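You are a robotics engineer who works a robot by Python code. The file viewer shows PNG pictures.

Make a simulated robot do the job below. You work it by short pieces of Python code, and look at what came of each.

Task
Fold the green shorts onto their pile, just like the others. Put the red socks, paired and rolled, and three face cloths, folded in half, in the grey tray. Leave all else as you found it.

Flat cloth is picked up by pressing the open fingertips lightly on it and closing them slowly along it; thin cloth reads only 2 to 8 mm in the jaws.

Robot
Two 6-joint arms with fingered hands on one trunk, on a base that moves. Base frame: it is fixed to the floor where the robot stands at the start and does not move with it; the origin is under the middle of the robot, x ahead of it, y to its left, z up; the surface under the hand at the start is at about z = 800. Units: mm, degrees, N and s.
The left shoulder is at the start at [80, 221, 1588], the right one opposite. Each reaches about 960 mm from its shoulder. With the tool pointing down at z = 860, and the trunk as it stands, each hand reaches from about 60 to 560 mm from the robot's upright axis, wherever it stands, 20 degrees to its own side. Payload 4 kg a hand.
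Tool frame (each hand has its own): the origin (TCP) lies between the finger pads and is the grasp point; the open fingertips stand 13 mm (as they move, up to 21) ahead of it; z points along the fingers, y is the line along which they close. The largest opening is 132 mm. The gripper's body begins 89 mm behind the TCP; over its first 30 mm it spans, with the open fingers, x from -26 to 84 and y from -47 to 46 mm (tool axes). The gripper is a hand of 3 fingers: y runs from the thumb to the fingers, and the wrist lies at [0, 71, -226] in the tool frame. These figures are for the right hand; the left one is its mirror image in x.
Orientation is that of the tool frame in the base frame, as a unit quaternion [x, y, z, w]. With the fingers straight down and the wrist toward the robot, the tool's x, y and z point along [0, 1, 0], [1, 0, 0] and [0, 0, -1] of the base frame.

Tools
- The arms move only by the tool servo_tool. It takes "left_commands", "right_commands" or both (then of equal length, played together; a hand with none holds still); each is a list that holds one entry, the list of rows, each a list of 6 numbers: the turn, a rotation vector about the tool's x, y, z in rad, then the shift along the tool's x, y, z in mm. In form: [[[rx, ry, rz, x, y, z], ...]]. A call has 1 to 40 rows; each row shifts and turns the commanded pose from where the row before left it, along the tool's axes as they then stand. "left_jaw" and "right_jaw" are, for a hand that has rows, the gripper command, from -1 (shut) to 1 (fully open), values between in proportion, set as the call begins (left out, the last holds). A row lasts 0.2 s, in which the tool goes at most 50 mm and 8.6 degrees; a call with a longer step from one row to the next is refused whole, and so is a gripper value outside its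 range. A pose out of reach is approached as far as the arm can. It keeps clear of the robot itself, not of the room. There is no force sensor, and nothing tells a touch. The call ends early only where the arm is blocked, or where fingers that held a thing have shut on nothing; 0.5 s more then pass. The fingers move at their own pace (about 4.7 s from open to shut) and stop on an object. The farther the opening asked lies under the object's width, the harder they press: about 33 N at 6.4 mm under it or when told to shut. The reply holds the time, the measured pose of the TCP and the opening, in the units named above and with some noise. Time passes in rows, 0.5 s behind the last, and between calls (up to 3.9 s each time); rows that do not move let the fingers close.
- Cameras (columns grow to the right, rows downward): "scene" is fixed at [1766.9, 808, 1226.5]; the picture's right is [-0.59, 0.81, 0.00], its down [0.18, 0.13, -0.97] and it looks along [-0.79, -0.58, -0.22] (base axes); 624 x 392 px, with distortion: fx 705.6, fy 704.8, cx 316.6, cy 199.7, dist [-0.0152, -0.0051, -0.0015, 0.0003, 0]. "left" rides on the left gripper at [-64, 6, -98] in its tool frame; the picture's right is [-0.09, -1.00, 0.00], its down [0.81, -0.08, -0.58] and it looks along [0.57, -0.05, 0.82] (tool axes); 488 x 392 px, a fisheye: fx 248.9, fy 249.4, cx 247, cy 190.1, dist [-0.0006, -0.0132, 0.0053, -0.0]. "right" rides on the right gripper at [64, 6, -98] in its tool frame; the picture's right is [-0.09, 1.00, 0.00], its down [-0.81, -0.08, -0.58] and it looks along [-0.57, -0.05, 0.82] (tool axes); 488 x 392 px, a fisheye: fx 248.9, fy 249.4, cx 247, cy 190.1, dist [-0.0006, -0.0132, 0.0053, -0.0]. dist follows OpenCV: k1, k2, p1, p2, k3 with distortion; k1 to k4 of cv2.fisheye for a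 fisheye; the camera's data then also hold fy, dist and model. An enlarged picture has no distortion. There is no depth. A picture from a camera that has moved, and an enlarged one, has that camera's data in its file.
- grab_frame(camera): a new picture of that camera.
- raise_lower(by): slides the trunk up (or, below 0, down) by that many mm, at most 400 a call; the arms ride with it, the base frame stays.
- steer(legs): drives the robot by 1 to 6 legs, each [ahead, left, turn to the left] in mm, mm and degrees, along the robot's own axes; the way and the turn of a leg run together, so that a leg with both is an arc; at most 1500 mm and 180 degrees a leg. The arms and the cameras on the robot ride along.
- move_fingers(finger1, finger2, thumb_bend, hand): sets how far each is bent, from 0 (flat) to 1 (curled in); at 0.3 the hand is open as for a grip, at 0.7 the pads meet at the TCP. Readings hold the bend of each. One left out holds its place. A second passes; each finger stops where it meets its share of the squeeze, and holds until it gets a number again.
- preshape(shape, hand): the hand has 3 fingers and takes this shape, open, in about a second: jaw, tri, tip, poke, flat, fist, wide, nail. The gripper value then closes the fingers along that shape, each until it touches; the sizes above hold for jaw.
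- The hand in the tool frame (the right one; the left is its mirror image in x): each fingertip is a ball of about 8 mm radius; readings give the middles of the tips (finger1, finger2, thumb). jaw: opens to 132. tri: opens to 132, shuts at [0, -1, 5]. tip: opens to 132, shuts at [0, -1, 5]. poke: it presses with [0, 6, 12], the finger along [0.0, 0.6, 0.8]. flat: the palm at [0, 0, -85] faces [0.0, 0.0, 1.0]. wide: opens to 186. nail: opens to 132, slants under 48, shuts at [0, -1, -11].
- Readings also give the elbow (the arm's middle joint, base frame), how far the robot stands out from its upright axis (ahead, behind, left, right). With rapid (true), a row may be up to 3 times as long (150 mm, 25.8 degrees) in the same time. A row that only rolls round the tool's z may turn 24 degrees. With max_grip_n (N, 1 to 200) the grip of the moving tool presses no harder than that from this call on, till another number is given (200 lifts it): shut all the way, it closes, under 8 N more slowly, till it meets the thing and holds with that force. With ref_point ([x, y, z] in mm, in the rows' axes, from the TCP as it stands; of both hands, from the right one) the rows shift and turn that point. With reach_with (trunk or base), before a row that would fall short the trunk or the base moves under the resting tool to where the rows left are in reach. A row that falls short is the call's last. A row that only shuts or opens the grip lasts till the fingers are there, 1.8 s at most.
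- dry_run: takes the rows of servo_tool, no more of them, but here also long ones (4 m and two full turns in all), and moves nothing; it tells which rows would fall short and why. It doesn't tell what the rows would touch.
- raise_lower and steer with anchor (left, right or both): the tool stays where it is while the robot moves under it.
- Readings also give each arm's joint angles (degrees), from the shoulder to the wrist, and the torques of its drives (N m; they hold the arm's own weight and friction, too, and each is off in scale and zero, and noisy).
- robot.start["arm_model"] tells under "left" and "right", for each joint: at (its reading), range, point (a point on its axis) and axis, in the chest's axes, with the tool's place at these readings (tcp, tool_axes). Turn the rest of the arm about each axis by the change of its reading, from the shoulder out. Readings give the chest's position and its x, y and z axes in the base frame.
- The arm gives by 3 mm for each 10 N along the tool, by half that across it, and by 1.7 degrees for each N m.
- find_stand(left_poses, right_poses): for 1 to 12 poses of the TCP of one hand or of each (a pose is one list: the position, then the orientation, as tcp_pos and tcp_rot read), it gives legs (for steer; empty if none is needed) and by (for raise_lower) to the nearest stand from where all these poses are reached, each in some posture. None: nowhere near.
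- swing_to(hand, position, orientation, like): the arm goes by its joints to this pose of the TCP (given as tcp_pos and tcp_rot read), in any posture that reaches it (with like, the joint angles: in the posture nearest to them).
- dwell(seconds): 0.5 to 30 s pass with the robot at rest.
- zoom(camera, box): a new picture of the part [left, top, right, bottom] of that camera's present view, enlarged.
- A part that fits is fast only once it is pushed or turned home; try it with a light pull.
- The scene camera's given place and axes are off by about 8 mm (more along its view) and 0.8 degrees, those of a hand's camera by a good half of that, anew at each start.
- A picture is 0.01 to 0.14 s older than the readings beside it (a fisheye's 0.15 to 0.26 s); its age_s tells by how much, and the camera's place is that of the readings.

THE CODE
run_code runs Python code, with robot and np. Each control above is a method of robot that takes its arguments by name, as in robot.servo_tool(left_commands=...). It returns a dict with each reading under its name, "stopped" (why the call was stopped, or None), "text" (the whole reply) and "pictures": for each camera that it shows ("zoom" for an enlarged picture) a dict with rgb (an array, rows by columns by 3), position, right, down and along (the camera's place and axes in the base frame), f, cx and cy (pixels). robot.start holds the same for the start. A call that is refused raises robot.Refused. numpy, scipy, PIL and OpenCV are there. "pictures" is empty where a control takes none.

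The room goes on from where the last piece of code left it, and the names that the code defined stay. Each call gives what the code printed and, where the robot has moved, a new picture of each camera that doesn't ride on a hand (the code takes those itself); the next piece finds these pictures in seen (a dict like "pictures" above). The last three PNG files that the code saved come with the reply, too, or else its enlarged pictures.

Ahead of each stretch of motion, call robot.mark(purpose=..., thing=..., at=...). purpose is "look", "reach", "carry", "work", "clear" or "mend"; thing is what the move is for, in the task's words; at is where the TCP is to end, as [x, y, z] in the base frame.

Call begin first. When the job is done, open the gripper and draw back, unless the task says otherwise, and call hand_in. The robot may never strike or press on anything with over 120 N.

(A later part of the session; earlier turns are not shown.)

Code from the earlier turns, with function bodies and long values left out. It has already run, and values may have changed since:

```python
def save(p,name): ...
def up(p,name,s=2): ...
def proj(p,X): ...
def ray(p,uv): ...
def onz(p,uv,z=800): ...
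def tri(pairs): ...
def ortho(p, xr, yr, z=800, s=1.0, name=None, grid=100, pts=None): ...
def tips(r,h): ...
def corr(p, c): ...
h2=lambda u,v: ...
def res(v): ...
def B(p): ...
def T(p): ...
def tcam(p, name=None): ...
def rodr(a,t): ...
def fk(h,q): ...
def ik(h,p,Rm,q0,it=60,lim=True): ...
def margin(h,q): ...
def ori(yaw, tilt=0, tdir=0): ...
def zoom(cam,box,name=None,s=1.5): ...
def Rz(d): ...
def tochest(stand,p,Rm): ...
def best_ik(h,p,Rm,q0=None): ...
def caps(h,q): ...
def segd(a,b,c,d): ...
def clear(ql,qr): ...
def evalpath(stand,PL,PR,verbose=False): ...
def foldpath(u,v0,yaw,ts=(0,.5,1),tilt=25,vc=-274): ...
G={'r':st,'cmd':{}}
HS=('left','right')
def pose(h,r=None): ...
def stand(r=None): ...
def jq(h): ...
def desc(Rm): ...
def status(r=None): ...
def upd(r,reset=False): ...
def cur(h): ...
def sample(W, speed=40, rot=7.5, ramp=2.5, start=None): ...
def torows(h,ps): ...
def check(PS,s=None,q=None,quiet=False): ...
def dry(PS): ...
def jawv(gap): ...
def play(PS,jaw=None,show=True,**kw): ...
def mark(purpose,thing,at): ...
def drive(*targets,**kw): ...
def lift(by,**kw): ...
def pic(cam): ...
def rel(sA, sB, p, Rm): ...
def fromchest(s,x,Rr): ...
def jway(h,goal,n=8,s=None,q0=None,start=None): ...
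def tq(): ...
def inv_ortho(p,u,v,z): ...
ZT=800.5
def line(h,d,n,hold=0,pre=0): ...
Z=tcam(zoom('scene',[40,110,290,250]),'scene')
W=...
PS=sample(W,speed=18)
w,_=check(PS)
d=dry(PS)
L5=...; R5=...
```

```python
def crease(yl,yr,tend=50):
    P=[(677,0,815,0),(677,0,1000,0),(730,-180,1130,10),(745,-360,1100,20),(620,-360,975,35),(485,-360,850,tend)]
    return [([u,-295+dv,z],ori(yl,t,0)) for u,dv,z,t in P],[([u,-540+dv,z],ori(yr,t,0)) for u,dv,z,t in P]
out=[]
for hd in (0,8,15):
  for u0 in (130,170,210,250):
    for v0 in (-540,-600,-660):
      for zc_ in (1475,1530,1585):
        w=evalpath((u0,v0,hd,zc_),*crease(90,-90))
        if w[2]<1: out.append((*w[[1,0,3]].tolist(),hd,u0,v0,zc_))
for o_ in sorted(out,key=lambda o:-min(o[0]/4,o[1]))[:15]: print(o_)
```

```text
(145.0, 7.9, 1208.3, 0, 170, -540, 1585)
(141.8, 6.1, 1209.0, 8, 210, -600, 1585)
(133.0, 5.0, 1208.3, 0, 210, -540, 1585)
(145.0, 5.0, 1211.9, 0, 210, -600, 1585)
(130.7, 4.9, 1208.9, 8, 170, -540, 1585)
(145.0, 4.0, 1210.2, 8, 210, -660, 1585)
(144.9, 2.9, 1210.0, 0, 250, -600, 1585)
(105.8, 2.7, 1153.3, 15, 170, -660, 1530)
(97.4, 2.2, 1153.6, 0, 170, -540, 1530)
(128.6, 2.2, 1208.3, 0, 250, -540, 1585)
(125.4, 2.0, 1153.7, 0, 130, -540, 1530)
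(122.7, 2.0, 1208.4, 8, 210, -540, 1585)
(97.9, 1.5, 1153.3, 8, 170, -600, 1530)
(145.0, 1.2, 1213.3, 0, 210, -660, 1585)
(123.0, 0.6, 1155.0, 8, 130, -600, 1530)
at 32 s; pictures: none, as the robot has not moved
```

```python
np.set_printoptions(suppress=True,linewidth=150)
def crease(yl,yr,tend=50):
    P=[(677,0,815,0),(677,0,950,10),(700,-60,1080,25),(730,-200,1130,30),(745,-360,1100,30),(620,-360,975,35),(485,-360,850,tend)]
    return [([u,-295+dv,z],ori(yl,t,0)) for u,dv,z,t in P],[([u,-540+dv,z],ori(yr,t,0)) for u,dv,z,t in P]
for s_ in ((190,-580,0,1560),(170,-600,8,1530),(160,-600,0,1500)):
  for yl,yr in ((90,-90),(-90,90)):
    print(s_,yl,yr,evalpath(s_,*crease(yl,yr),verbose=(yl==90)))
```

```text
0 [ 18.  14.  54.  38. -84.  62.] 0 [-25.  18.  47.  45. -56.  92.] 0 clear 145 elbow z 1205
1 [ 20.   1.  92.  41. -98.  71.] 0 [-27.   5.  88.  33. -68. 108.] 0 clear 145 elbow z 1186
2 [ 12.  -4. 117.  45. -96.  81.] 0 [-21.  -1. 114.  30. -77. 105.] 0 clear 145 elbow z 1184
3 [-11.   0. 120.  34. -85.  98.] 0 [  2.  -1. 121.  41. -91.  89.] 0 clear 145 elbow z 1185
4 [-32.   9. 104.  21. -69. 111.] 0 [  25.    5.  109.   50. -102.   70.] 0 clear 145 elbow z 1191
5 [-46. -10. 102.  12. -42. 118.] 0 [ 38. -16. 107.  51. -94.  42.] 0 clear 145 elbow z 1184
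6 [ -80.  -14.   77.  -78.  -28. -148.] 0 [  76.  -22.   82.   47. -100.  -15.] 0 clear 127 elbow z 1187
(190, -580, 0, 1560) 90 -90 [  13.2  127.5    0.2 1183.5]
(190, -580, 0, 1560) -90 90 [  24.6   16.3   18.  1197.2]
0 [ 10.  22.  48.  38. -85.  64.] 0 [-18.  14.  59.  42. -60.  99.] 0 clear 145 elbow z 1176
1 [  11.   10.   88.   41. -100.   74.] 0 [-21.   4.  94.  32. -72. 112.] 0 clear 145 elbow z 1159
2 [  4.   6. 112.  45. -99.  83.] 0 [-15.  -1. 119.  28. -81. 109.] 0 clear 145 elbow z 1155
3 [-16.   9. 115.  36. -89.  98.] 0 [  9.  -0. 126.  41. -95.  93.] 0 clear 145 elbow z 1156
4 [-35.  16.  99.  24. -73. 108.] 0 [  33.    5.  114.   50. -105.   74.] 0 clear 145 elbow z 1161
5 [-46.  -5. 103.  18. -49. 110.] 0 [ 46. -18. 114.  51. -97.  45.] 0 clear 145 elbow z 1153
6 [ -75.  -16.   84.  -63.  -19. -170.] 0 [  87.  -25.   90.   46. -105.  -13.] 0 clear 98 elbow z 1159
(170, -600, 8, 1530) 90 -90 [   1.5   97.9    0.2 1153.3]
(170, -600, 8, 1530) -90 90 [   0.    -0.5   15.4 1159.9]
0 [ 19.  15.  62.  37. -93.  67.] 0 [-26.  20.  56.  41. -63. 101.] 0 clear 145 elbow z 1149
1 [  21.    7.   96.   42. -106.   76.] 0 [-28.  11.  91.  32. -75. 113.] 0 clear 145 elbow z 1133
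2 [  14.    5.  118.   46. -105.   86.] 0 [-22.   7. 115.  28. -85. 110.] 0 clear 145 elbow z 1130
3 [ -7.   9. 121.  36. -94. 101.] 0 [ -1.   8. 122.  40. -97.  97.] 0 clear 145 elbow z 1135
4 [-28.  15. 107.  23. -79. 111.] 0 [  21.   12.  111.   50. -105.   79.] 0 clear 145 elbow z 1141
5 [-39.  -9. 111.  16. -53. 113.] 0 [ 31. -13. 115.  51. -95.  54.] 0 clear 145 elbow z 1124
6 [ -71.  -20.   93.  -57.  -24. -172.] 19 [ 65. -28.  97.  54. -98.  -1.] 0 clear 117 elbow z 1135
(160, -600, 0, 1500) 90 -90 [   0.   117.    18.7 1123.6]
(160, -600, 0, 1500) -90 90 [  11.6    1.7    8.6 1139.1]
at 32 s; pictures: none, as the robot has not moved
```

```python
W={'left':[([505,-575,836],ori(90,12,-90)),([505,-610,840],ori(90,22,-90)),([512,-590,885],ori(90,12,-90)),([560,-440,925],ori(90,3,-90)),([690,-285,950],ori(90))],
   'right':[([919,-468,832],ori(-90,2,-90)),([919,-500,832],ori(-90,10,-90)),([912,-515,862],ori(-90,5,-90)),([860,-545,925],ori(-90)),([720,-555,950],ori(-90))]}
PS=sample(W,speed=28);w,_=check(PS);d=dry(PS)
if w['err']<3 and 'every row' in d['text']:
    play(PS)
    L5=pic('left');R5=pic('right');zoom('scene',[40,110,290,250],'z1.png',2)
    ortho(R5,(400,900),(-1000,-150),z=ZT+8,s=1.2,name='a.png',grid=50)
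    ortho(L5,(400,900),(-1000,-150),z=ZT+8,s=1.2,name='b.png',grid=50)
```

```text
check 23 rows {'err': 0.3, 'marg': 7.9, 'clear': 16.8, 'jump': 11.1, 'elbz': 1097.8} [] {'left': [-20.0, 7.0, 101.0, 41.0, -100.0, 105.0], 'right': [19.0, -6.0, 115.0, 42.0, -107.0, 100.0]}
dry: every row is in reach
left fingertips at the last pose, as now bent (base frame): [[610.0, -430.0, 945.0], [587.0, -423.0, 945.0], [582.0, -485.0, 946.0]]
right fingertips at the last pose, as now bent (base frame): [[551.0, -756.0, 945.0], [528.0, -750.0, 945.0], [556.0, -694.0, 946.0]]
t 37.5 stopped None stand [ 253.2 -412.5   15.1 1474.5]
  left [ 690.  -283.8  950.2] ori 89.9 0.3 -146 gap 45.9 q [ -20.    7.  101.   41. -101.  106.] tipz [945.2 944.3 946.4]
  right [ 720.  -553.3  949.9] ori -90.0 0.0 0 gap 44.4 q [  19.   -7.  116.   42. -107.  100.] tipz [945.  944.5 945.6]
at 37 s; pictures: scene, z1.png, a.png, b.png
```

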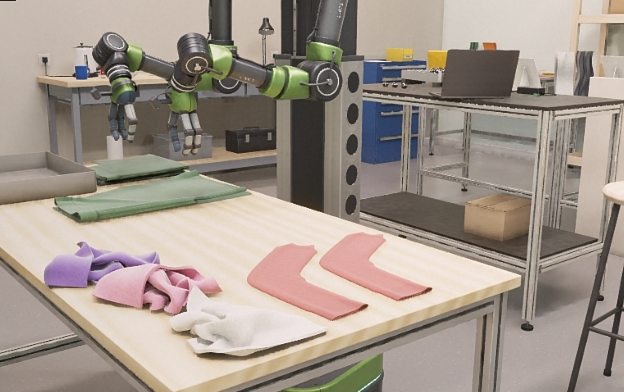

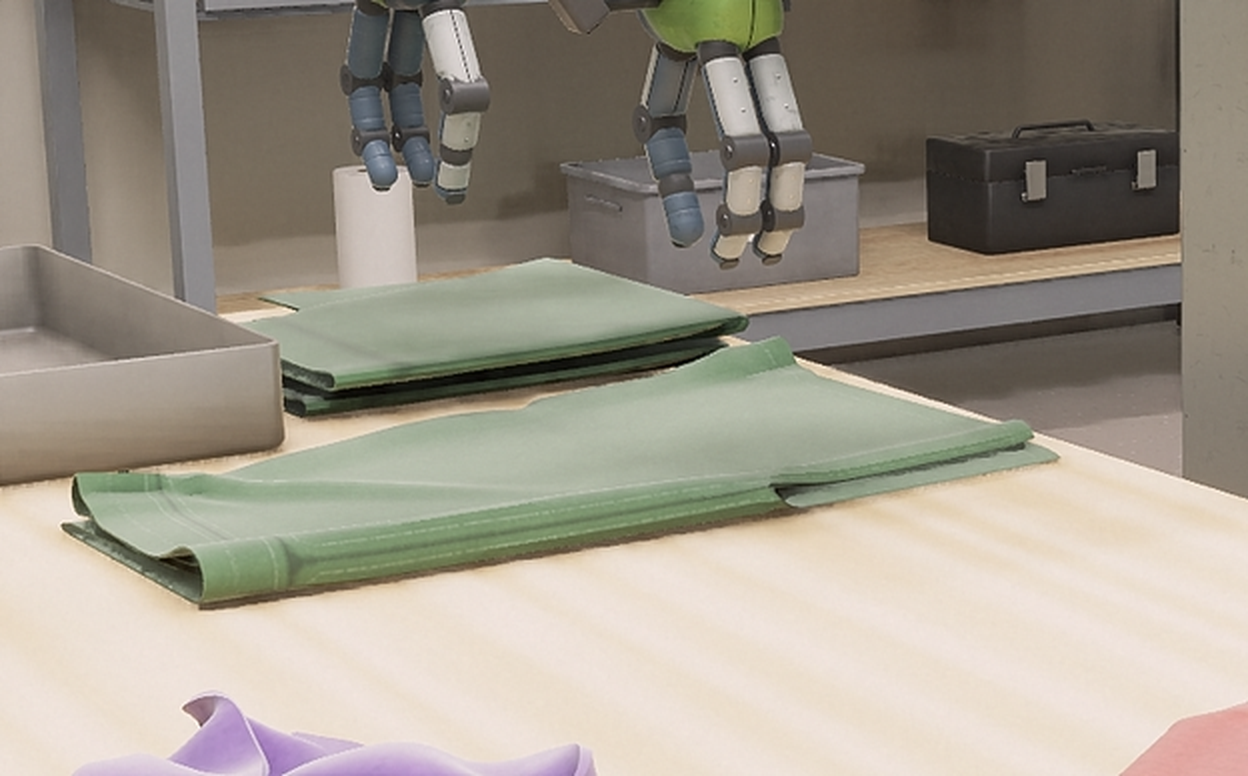

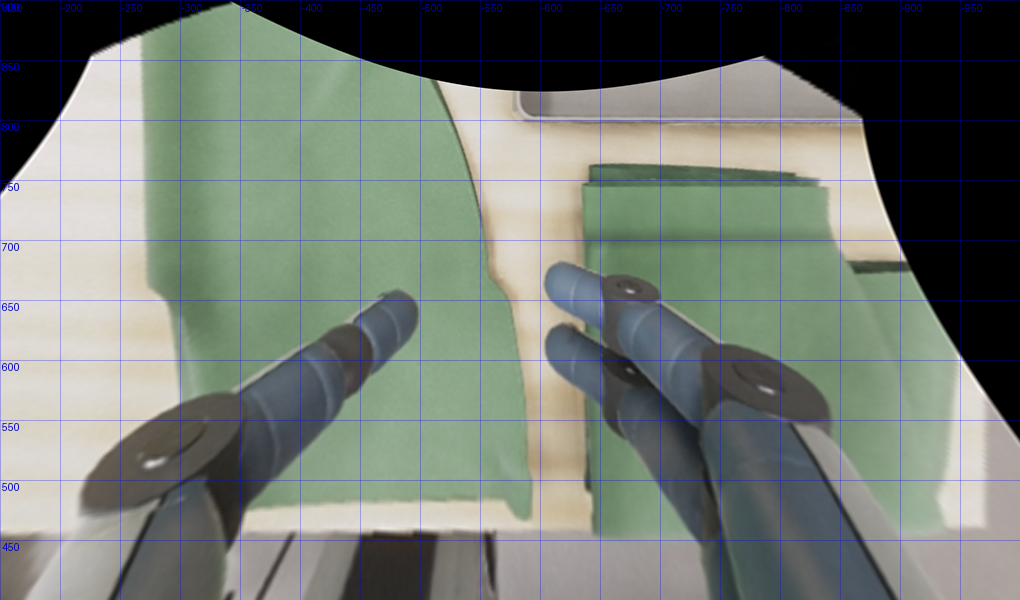

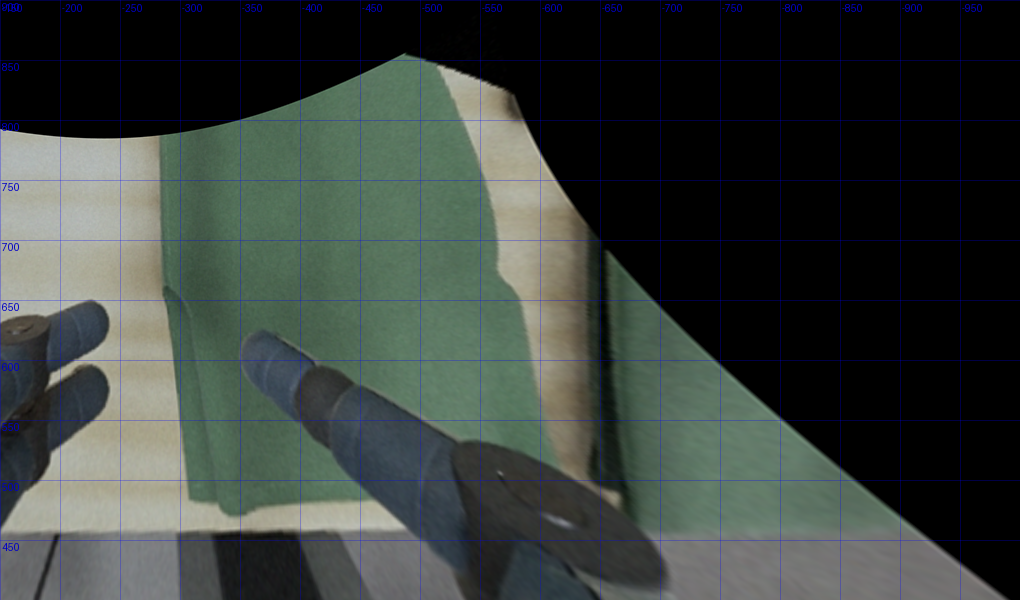

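```python
mark('reach','green shorts',[685,-300,815])
lift(80,anchor='both')
drive((180,-560,0),anchor='both')
print(G['r']['text'][:300])
```

```text
t 39.2 stopped None stand [ 253.2 -412.5   15.1 1553.6]
  left [ 689.9 -284.   949.1] ori 90.0 0.2 -127 gap 45.9 q [-20.   6.  89.  40. -91.  97.] tipz [944.1 943.2 945.3]
  right [ 719.7 -553.   949.3] ori -90.0 0.2 -127 gap 44.4 q [ 19.  -8. 104.  40. -97.  91.] tipz [944.4 944.  944.9]
t 43.1 stopped None stand [ 179.  -553.1    0.1 1553.6]
  left [ 688.8 -280.2  949.7] ori 89.9 0.4 -11 gap 45.9 q [  16.   10.   84.   40. -103.   80.] tipz [944.8 943.7 945.8]
  right [ 718.5 -550.5  950.1] ori -90.1 0.5 -96 gap 44.4 q [-19.  16.  76.  38. -80. 106.] tipz [945.4 945.  945.5]
time_s: 43.1
left_tcp_pos: [590.3, -452.3, 949.7]
left_tcp_rot: [0.134, 0.991, -0.001, 0.003]
left_finger_gap: 45.9
left_shape: jaw
left_bend: [0.57, 0.56, 0.56]
left_fingertips: [[-11.8, 30.3, 4.9], [12.7, 31.1, 5.9], [0.2, -30.9, 3.9]]
left_joint angles: [16.1, 9.6, 0.0, 84.5, 39.6, -103.2, 79.7]
at 43 s; pictures: scene
```

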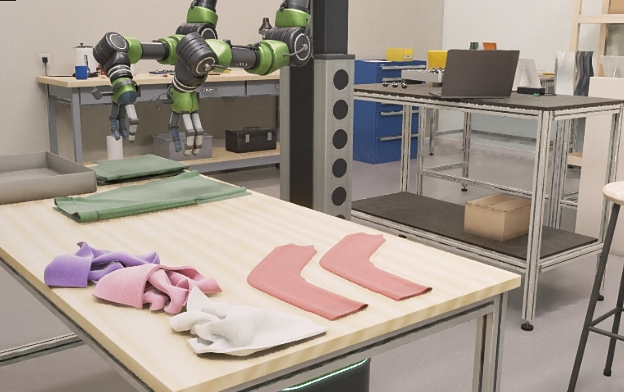

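```python
L5=pic('left');R5=pic('right')
A=ortho(R5,(430,850),(-1000,-200),z=ZT+8,s=1.2,name='a.png',grid=50)
Bq=ortho(L5,(430,850),(-1000,-200),z=ZT+8,s=1.2,name='b.png',grid=50)
```

```text
at 43 s; pictures: a.png, b.png
```

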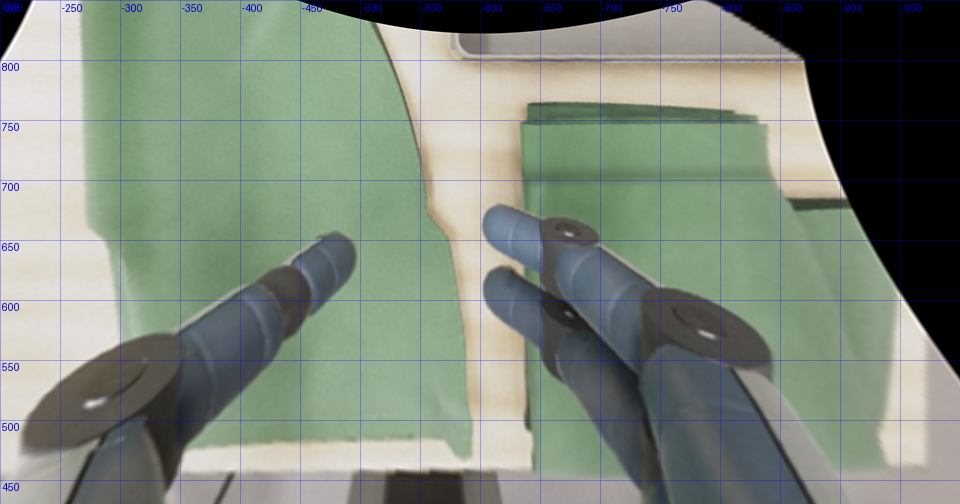

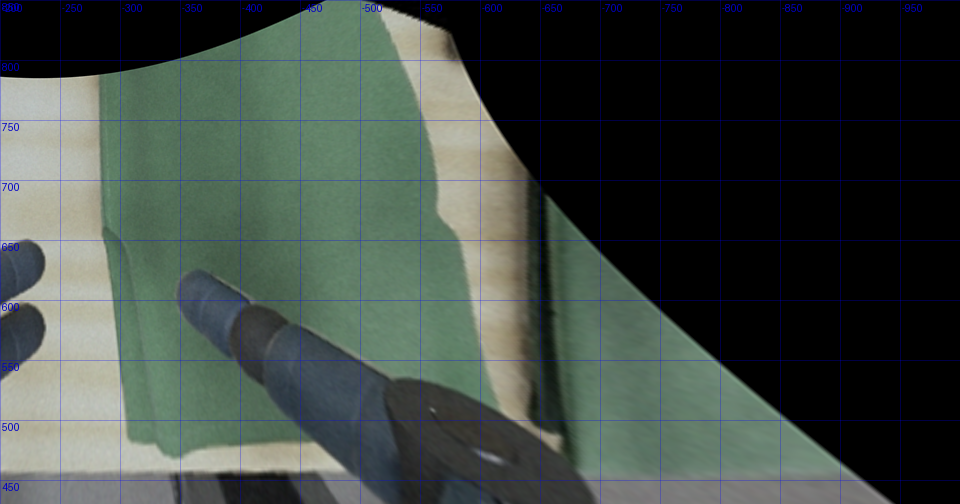

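```python
OL=ori(90,5.5,-90);OR=ori(-90,5.5,90)
W={'left':[([686,-300,860],OL),([686,-302,832],OL)],'right':[([690,-538,860],OR),([686,-538,832],OR)]}
PS=sample(W,speed=28)
for h in HS: PS[h]+=[(PS[h][-1][0]+[0,0,-d],PS[h][-1][1]) for d in (6,12,16.5)]
w,_=check(PS)
if w['err']<3:
    play(PS,jaw={'left':58,'right':58});tq()
    L5=pic('left');R5=pic('right');up(L5,'l.png');up(R5,'r.png')
```

```text
check 10 rows {'err': 0.2, 'marg': 13.0, 'clear': 159.9, 'jump': 7.0, 'elbz': 1191.1} [] {'left': [16.0, 17.0, 49.0, 44.0, -84.0, 62.0], 'right': [-18.0, 18.0, 47.0, 51.0, -60.0, 84.0]}
t 45.7 stopped None stand [ 179.1 -552.9    0.1 1553.8]
  left [ 686.5 -301.7  817.7] ori 89.8 5.5 -90 gap 57.7 q [ 16.  17.  50.  43. -85.  62.] tipz [809.3 809.4 818. ]
  right [ 686.2 -538.3  817.6] ori -90.0 5.4 90 gap 57.4 q [-19.  18.  48.  51. -60.  85.] tipz [809.1 809.8 817.6]
   left tq [-0.22  8.96  3.13  0.22 -0.29  0.32] tips [[-11.9, 37.0, 4.9], [11.5, 35.8, 4.9], [-0.5, -37.8, 3.4]] bend [0.53, 0.53, 0.52]
   right tq [-0.44 10.65  6.83  0.25  0.07 -0.06] tips [[11.6, 37.1, 5.0], [-12.3, 35.9, 4.4], [-0.3, -38.2, 3.6]] bend [0.53, 0.53, 0.52]
at 46 s; pictures: scene, l.png, r.png
```

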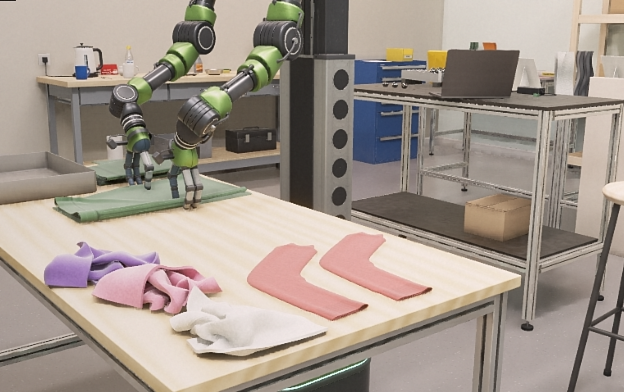

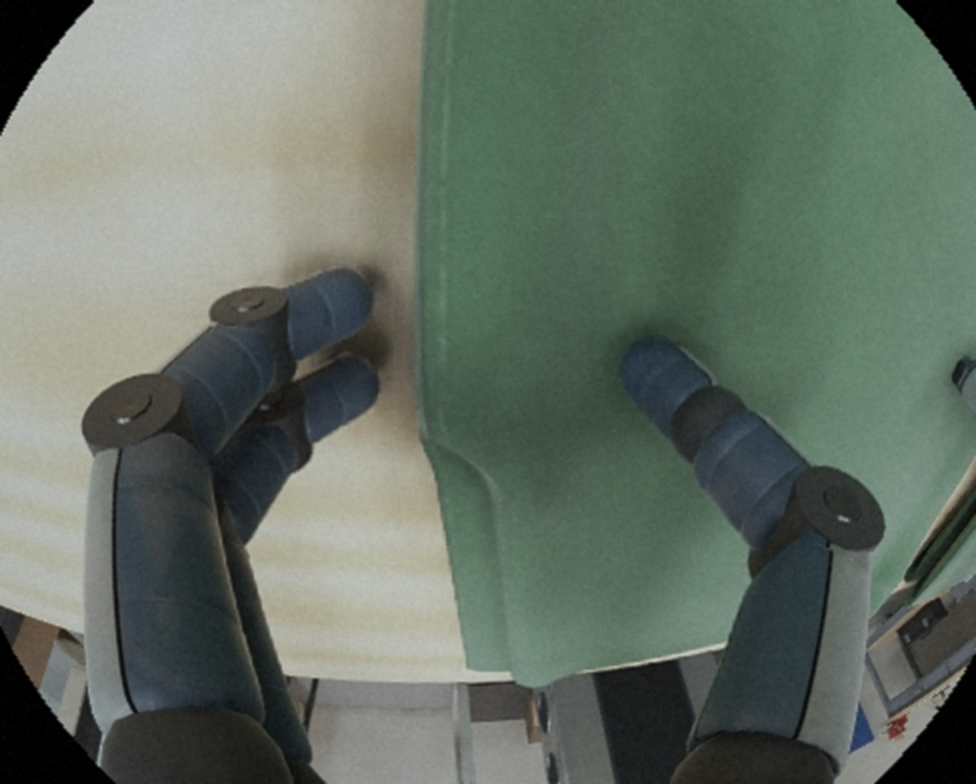

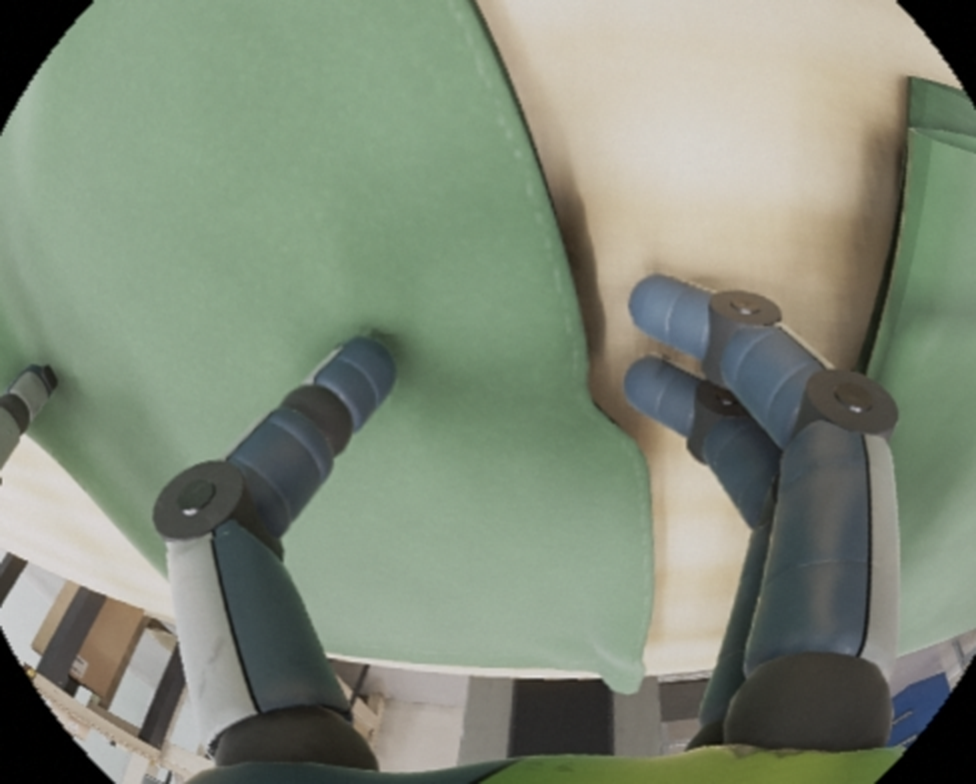

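```python
PS={'left':line('left',[0,-25,1.5],10,3),'right':line('right',[0,25,1.5],10,3)}
play(PS,jaw={'left':0,'right':0});tq()
L5=pic('left');R5=pic('right');up(L5,'l.png');up(R5,'r.png');zoom('scene',[40,110,290,250],'z1.png',2);
```

```text
t 49.0 stopped None stand [ 179.1 -552.9    0.1 1553.6]
  left [ 685.6 -326.6  817.4] ori 89.9 5.7 -91 gap 3.7 q [ 13.  15.  52.  44. -83.  65.] tipz [809.7 811.1 814.7]
  right [ 686.  -512.9  818.3] ori -89.9 5.5 91 gap 0.0 q [-22.  20.  46.  52. -58.  86.] tipz [810.6 811.  814.5]
   left tq [-0.3  10.16  3.2   0.58 -0.39  0.3 ] tips [[-11.7, 7.4, 7.0], [11.9, 11.1, 5.2], [-0.4, -11.9, 3.9]] bend [0.7, 0.68, 0.68]
   right tq [-0.47 11.99  6.9   0.64 -0.06 -0.01] tips [[12.3, 8.3, 6.9], [-12.5, 7.9, 6.6], [-1.2, -13.7, 5.1]] bend [0.69, 0.69, 0.68]
at 50 s; pictures: scene, l.png, r.png, z1.png
```

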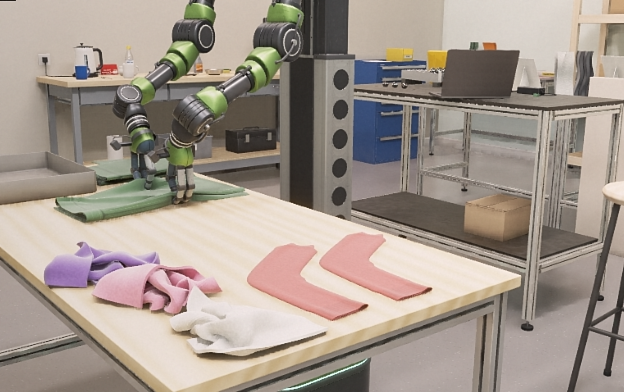

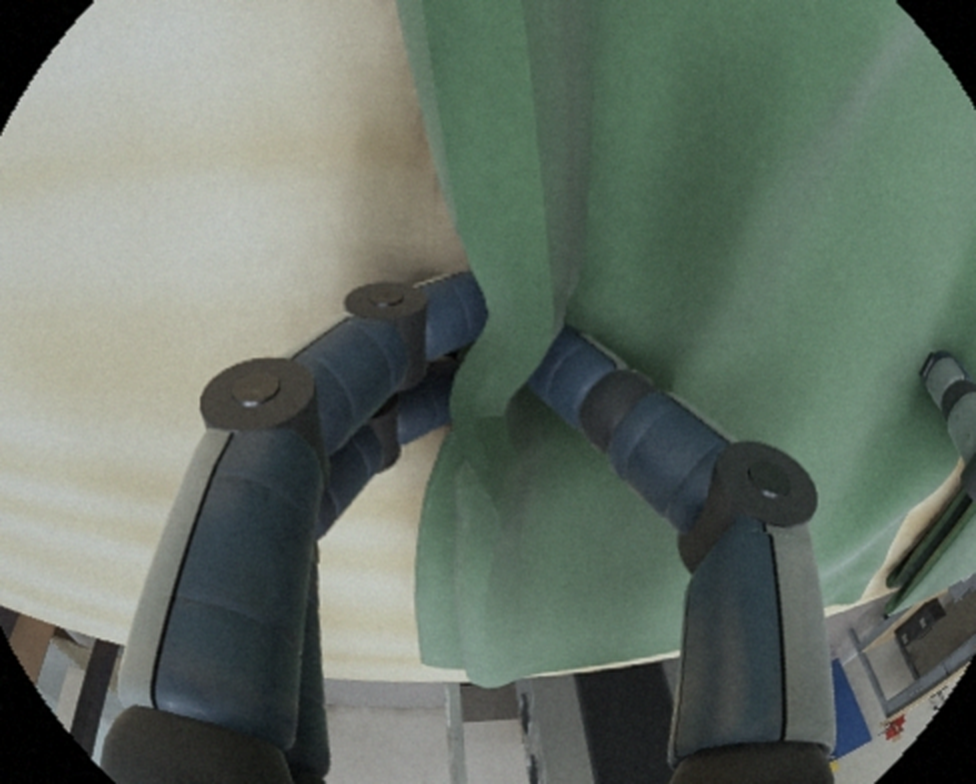

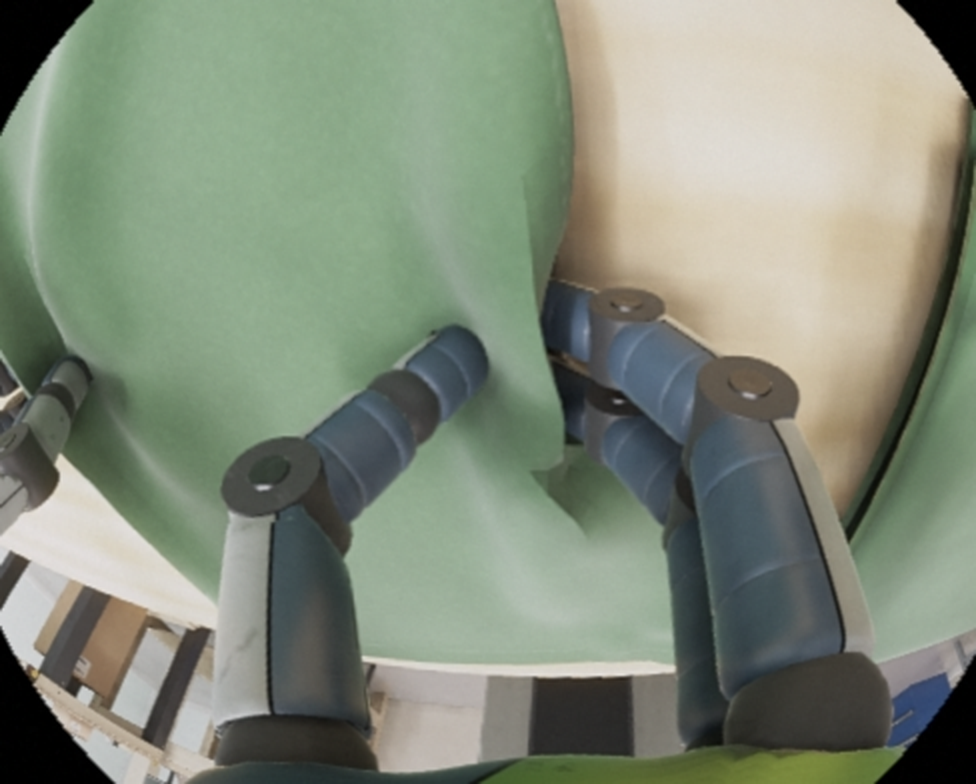

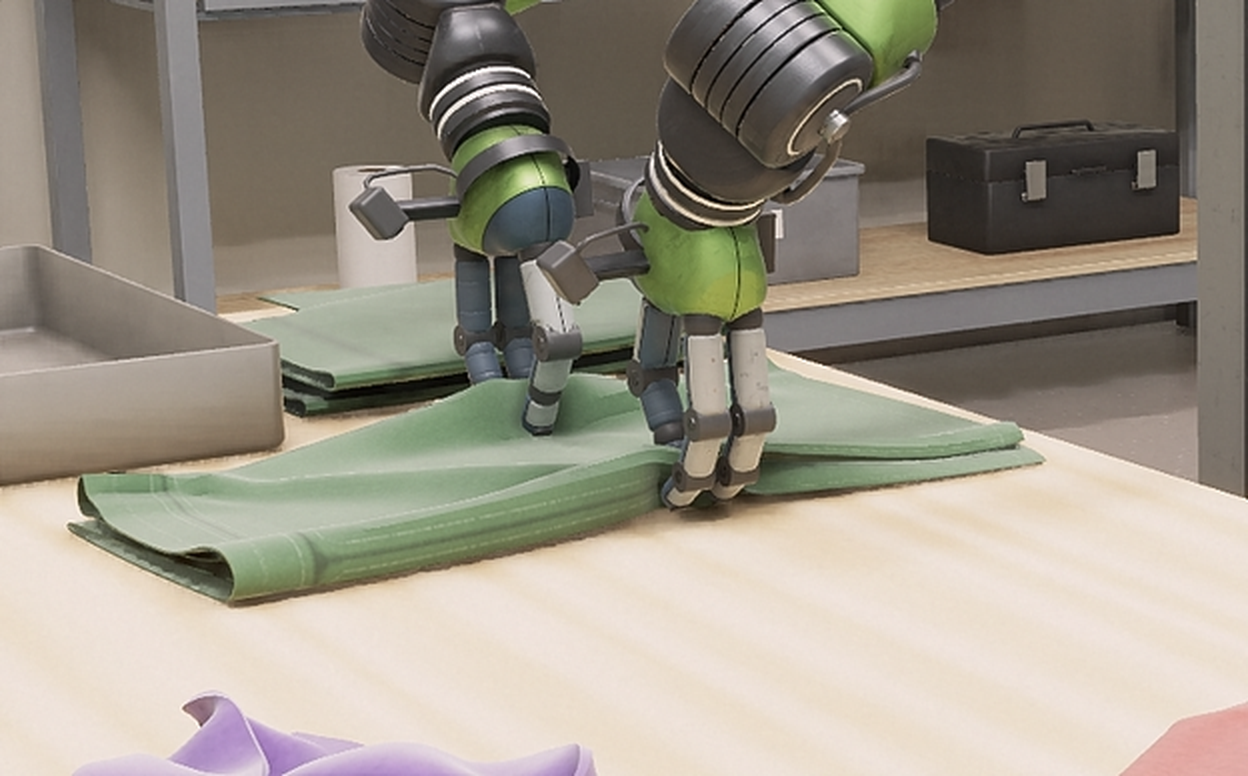

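```python
def lean(yaw,a,b):
    # fingers lean a deg toward +u and b deg toward +v
    d=np.array([np.tan(np.radians(a)),np.tan(np.radians(b))]); return ori(yaw,np.degrees(np.arctan(np.linalg.norm(d))),np.degrees(np.arctan2(d[1],d[0])))
mark('carry','green shorts',[490,-775,855])
W={'left':[([686,-325,860],lean(90,0,-12)),([688,-322,950],lean(90,5,-25))],'right':[([686,-514,860],lean(-90,0,12)),([688,-517,950],lean(-90,5,25))]}
PS=sample(W,speed=20);w,_=check(PS)
if w['err']<3:
    play(PS)
    L5=pic('left');R5=pic('right');up(L5,'l.png');up(R5,'r.png');zoom('scene',[40,100,290,250],'z1.png',2);
```

```text
check 10 rows {'err': 0.3, 'marg': 10.1, 'clear': 113.4, 'jump': 5.1, 'elbz': 1186.9} [] {'left': [22.0, 11.0, 74.0, 62.0, -105.0, 72.0], 'right': [-13.0, 7.0, 78.0, 65.0, -73.0, 88.0]}
t 52.9 stopped None stand [ 179.1 -552.9    0.1 1553.6]
  left [ 687.8 -322.1  949.4] ori 90.2 25.2 -79 gap 3.7 q [  22.   11.   75.   62. -105.   72.] tipz [942.1 941.1 950.7]
  right [ 687.5 -518.   949.6] ori -89.9 25.4 80 gap 0.4 q [-13.   7.  79.  65. -73.  88.] tipz [944.  941.2 951. ]
at 53 s; pictures: scene, l.png, r.png, z1.png
```

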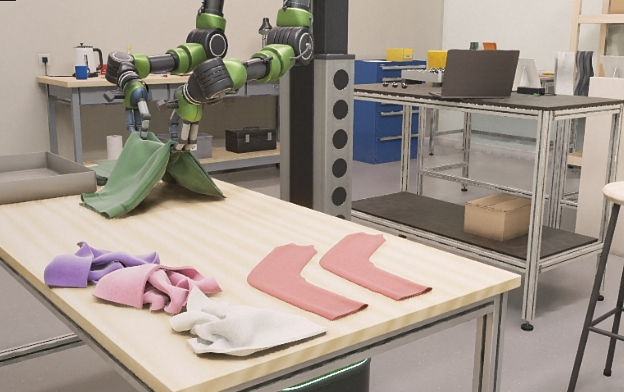

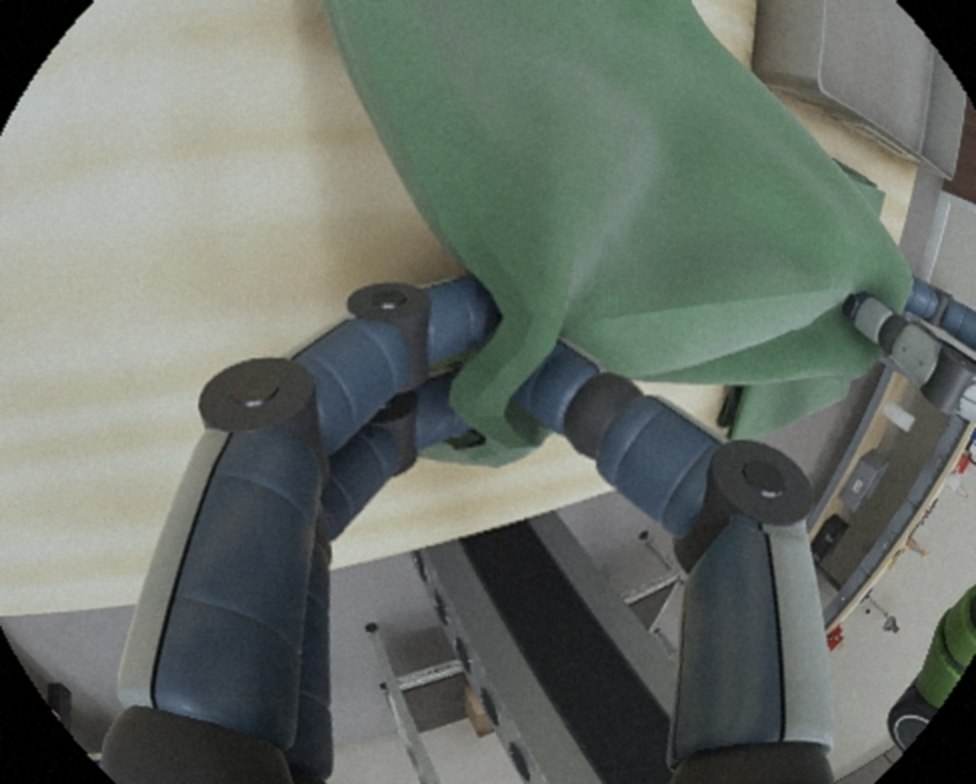

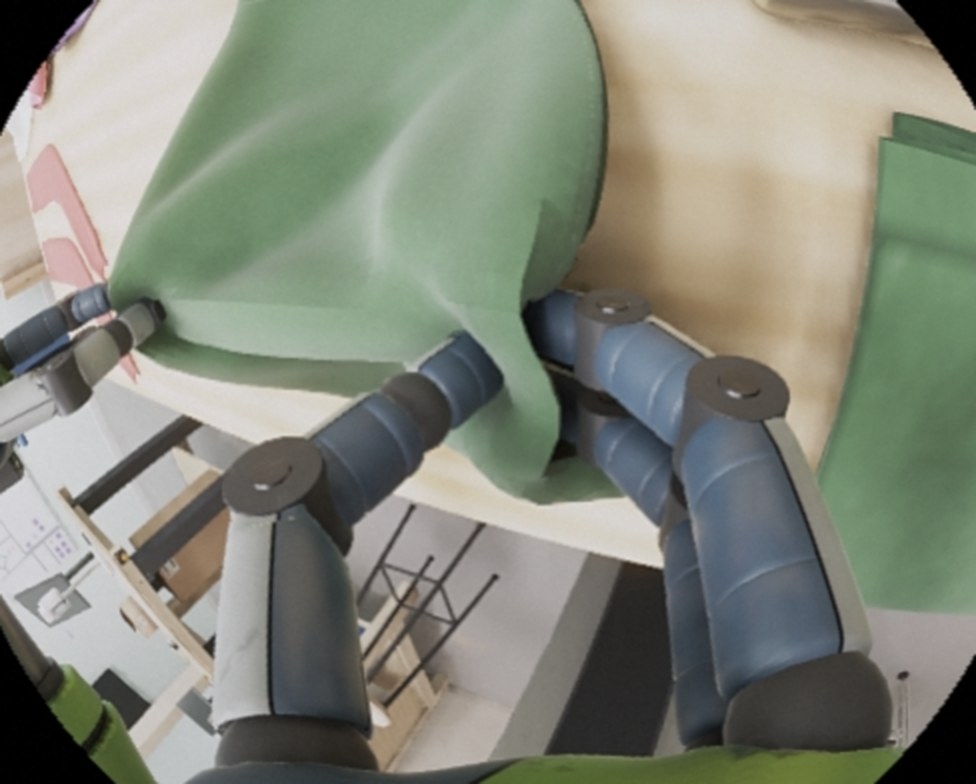

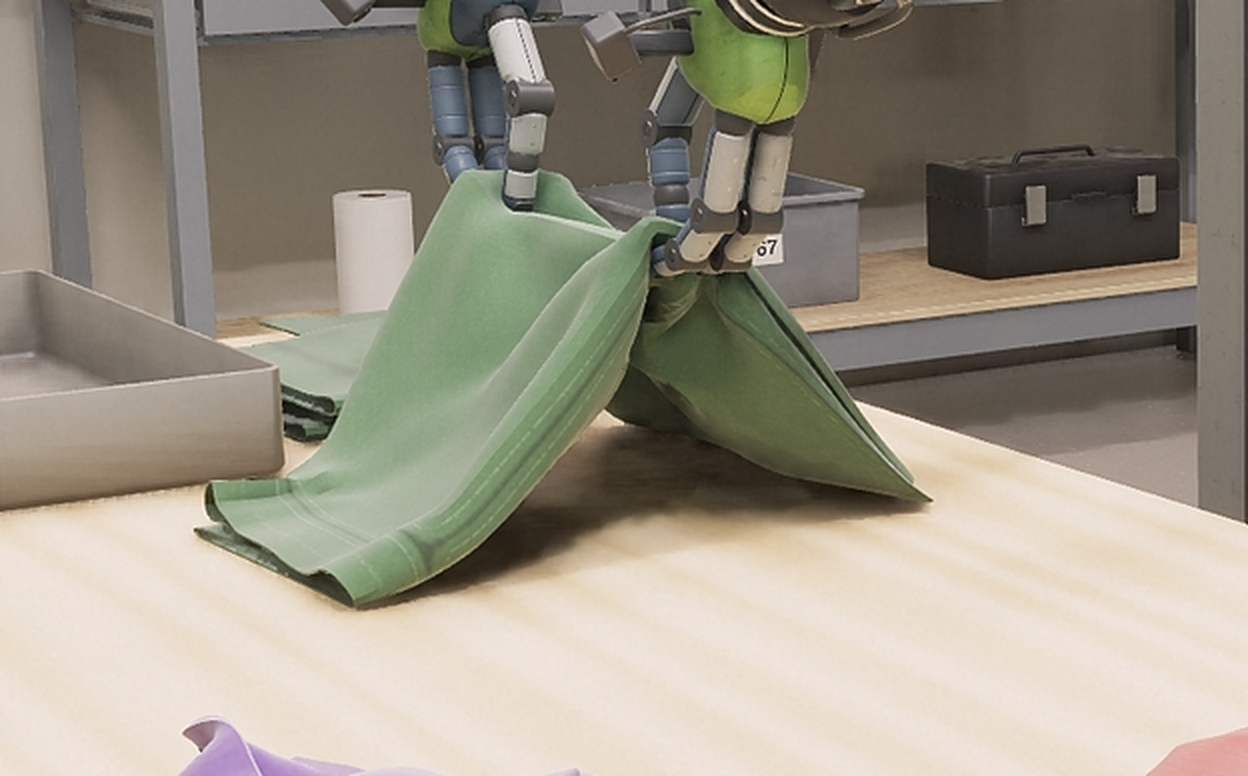

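```python
def both(u,z,dv,a,b=25,half=102): 
    c=-420+dv; return ([u,c+half,z],lean(90,a,-b)),([u,c-half,z],lean(-90,a,b))
def WW(lst): 
    x=[both(*a) for a in lst]; return {'left':[a for a,b in x],'right':[b for a,b in x]}
W=WW([(695,1060,-15,22,22),(712,1128,-120,30,20),(725,1135,-356,32,20)])
PS=sample(W,speed=28,ramp=4);w,q=check(PS)
# the laying path, checked ahead
W2=WW([(700,1070,-356,35,20),(610,975,-356,40,20),(490,862,-356,45,20)])
PS2=sample(W2,speed=22,start={h:PS[h][-1] for h in HS});check(PS2,q=q)
if w['err']<3:
    play(PS)
    L5=pic('left');R5=pic('right');up(L5,'l.png');up(R5,'r.png');zoom('scene',[30,50,280,210],'z1.png',2);
```

```text
check 22 rows {'err': 0.2, 'marg': 4.6, 'clear': 125.0, 'jump': 6.4, 'elbz': 1178.0} [] {'left': [-30.0, 8.0, 107.0, 39.0, -62.0, 107.0], 'right': [34.0, 10.0, 104.0, 70.0, -110.0, 74.0]}
check 20 rows {'err': 362.4, 'marg': 0.0, 'clear': 99.7, 'jump': 71.2, 'elbz': 1176.9} [('l', 17, 297, 'f'), ('l', 18, 348, 'f'), ('l', 19, 362, 'f')] {'left': [-83.0, -12.0, 77.0, -97.0, -21.0, 172.0], 'right': [70.0, -13.0, 78.0, 50.0, -113.0, 1.0]}
t 57.8 stopped None stand [ 179.1 -552.9    0.1 1553.6]
  left [ 724.7 -676.8 1135.9] ori 90.1 36.0 -30 gap 3.3 q [-30.   7. 108.  39. -62. 107.] tipz [1135.  1124.2 1136.2]
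  right [ 725.  -879.1 1133.6] ori -90.0 35.8 31 gap 0.4 q [  34.    9.  105.   70. -110.   74.] tipz [1134.4 1121.6 1133.8]
at 58 s; pictures: scene, l.png, r.png, z1.png
```

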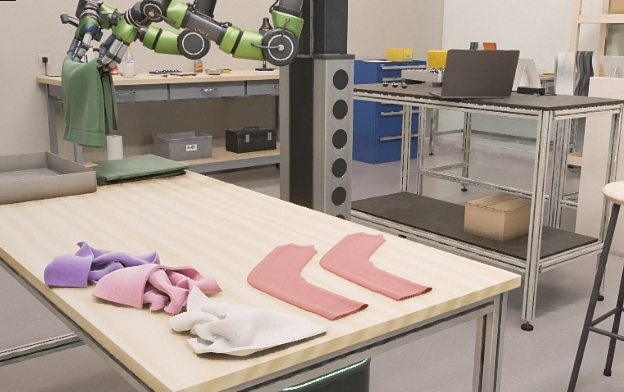

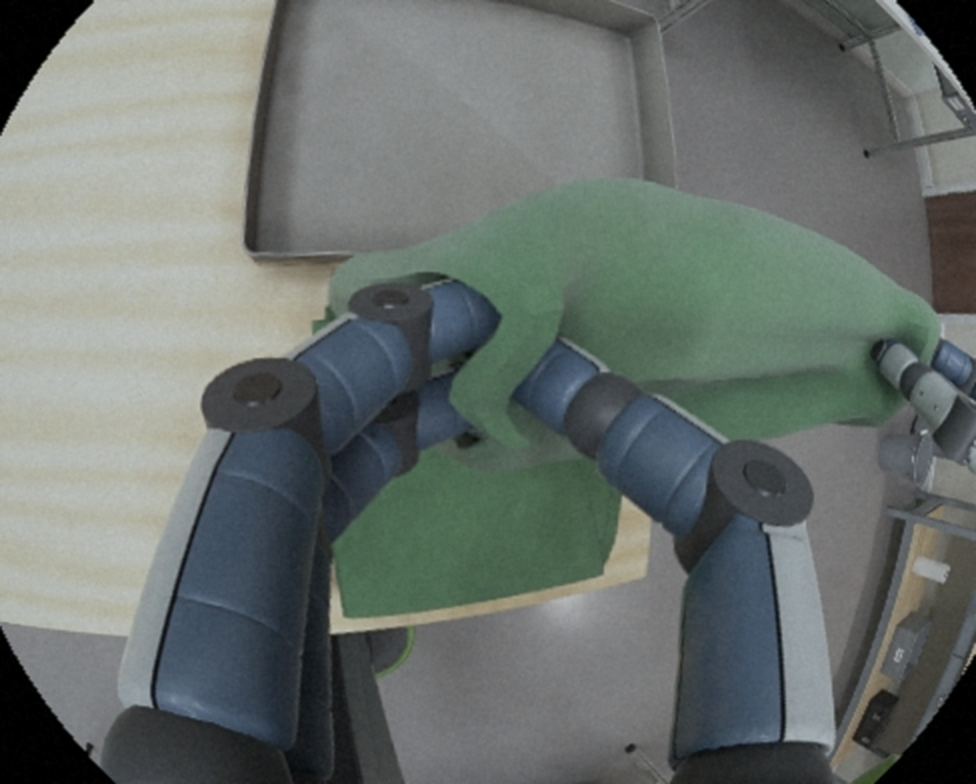

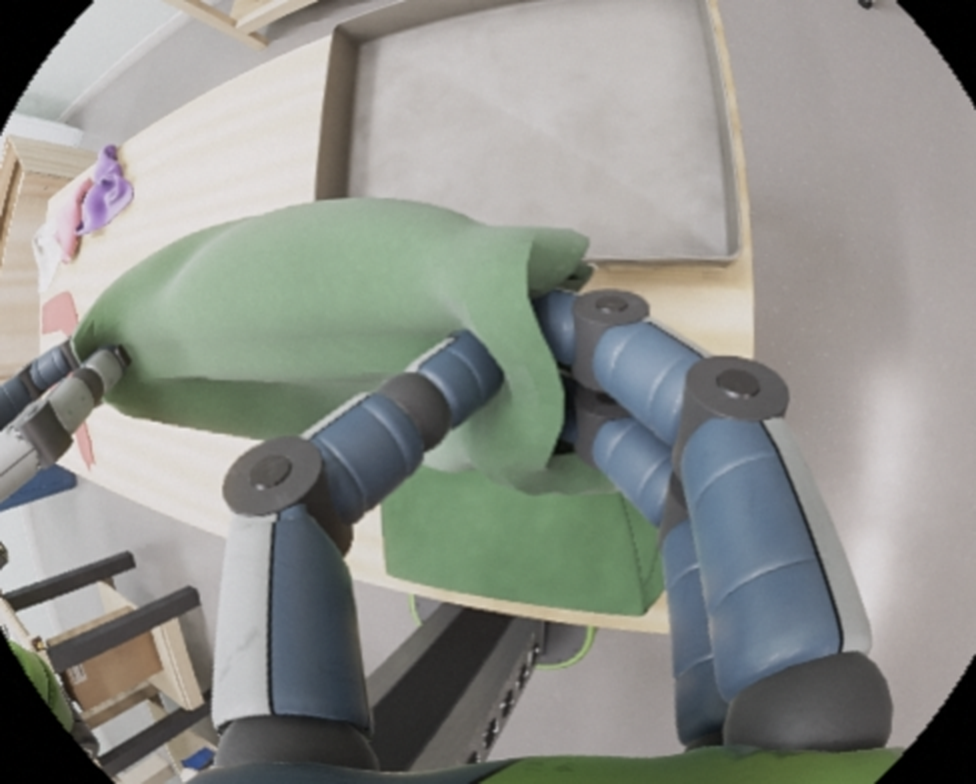

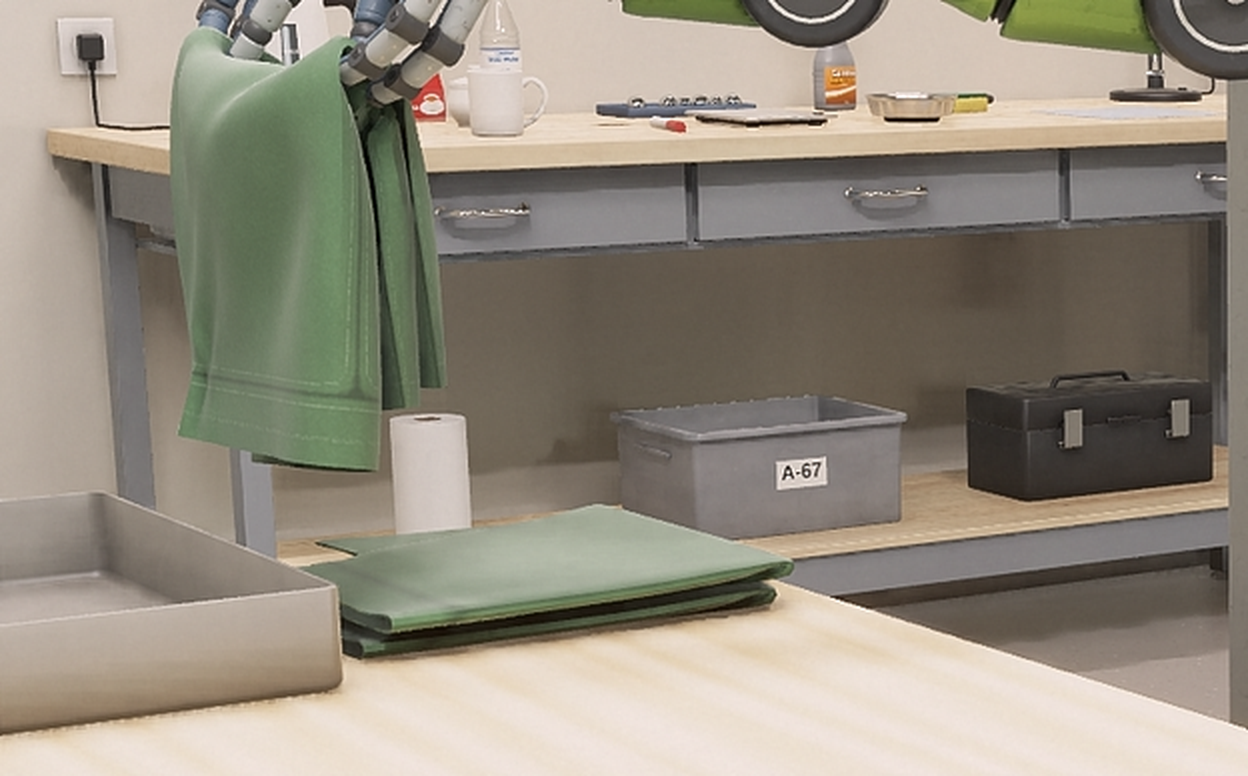

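```python
def onplane(p,uv,axis,val):
    d=ray(p,uv); o=np.asarray(p['position']); t=(val-o[axis])/d[:,axis]; return np.round(o+d*t[:,None],1)
Z=tcam(zoom('scene',[30,50,280,210]),'scene')
print(onplane(Z,[h2(378,468),h2(444,387),h2(345,42)],1,-642),onplane(Z,[h2(180,436)],1,-830))
ortho(L5,(430,1200),(-1050,-450),z=860,s=1.0,name='a.png',grid=50)
ortho(R5,(430,1200),(-1050,-450),z=860,s=1.0,name='b.png',grid=50)
def both2(u,z,dv,al,bl,ar,br,half=102):
    c=-420+dv; return ([u,c+half,z],lean(90,al,-bl)),([u,c-half,z],lean(-90,ar,br))
def WW2(lst): 
    x=[both2(*a) for a in lst]; return {'left':[a for a,b in x],'right':[b for a,b in x]}
for al,bl,ar,br in ((25,25,35,15),(30,35,40,12),(20,20,25,15),(35,40,40,10)):
    W2=WW2([(700,1070,-356,32,22,32,18),(610,975,-356,30,25,35,15),(490,862,-356,al,bl,ar,br)])
    check(sample(W2,speed=22))
```

```text
[[ 745.9 -642.   913. ]
 [ 703.8 -642.   956.4]
 [ 750.3 -642.  1152.5]] [[ 794.  -830.   912.6]]
check 20 rows {'err': 0.3, 'marg': 4.8, 'clear': 133.9, 'jump': 4.4, 'elbz': 1176.9} [] {'left': [-52.0, -15.0, 84.0, 81.0, -21.0, 65.0], 'right': [64.0, -15.0, 84.0, 47.0, -110.0, 12.0]}
check 20 rows {'err': 0.3, 'marg': 4.8, 'clear': 133.9, 'jump': 9.2, 'elbz': 1176.9} [] {'left': [-49.0, -16.0, 79.0, 114.0, -28.0, 31.0], 'right': [67.0, -17.0, 85.0, 48.0, -108.0, 6.0]}
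check 20 rows {'err': 0.3, 'marg': 4.0, 'clear': 133.9, 'jump': 3.5, 'elbz': 1176.9} [] {'left': [-52.0, -14.0, 86.0, 61.0, -25.0, 88.0], 'right': [58.0, -13.0, 86.0, 45.0, -111.0, 24.0]}
check 20 rows {'err': 0.3, 'marg': 4.8, 'clear': 133.9, 'jump': 10.5, 'elbz': 1176.9} [] {'left': [-50.0, -16.0, 75.0, 128.0, -32.0, 15.0], 'right': [67.0, -18.0, 86.0, 48.0, -106.0, 5.0]}
at 58 s; pictures: a.png, b.png
```

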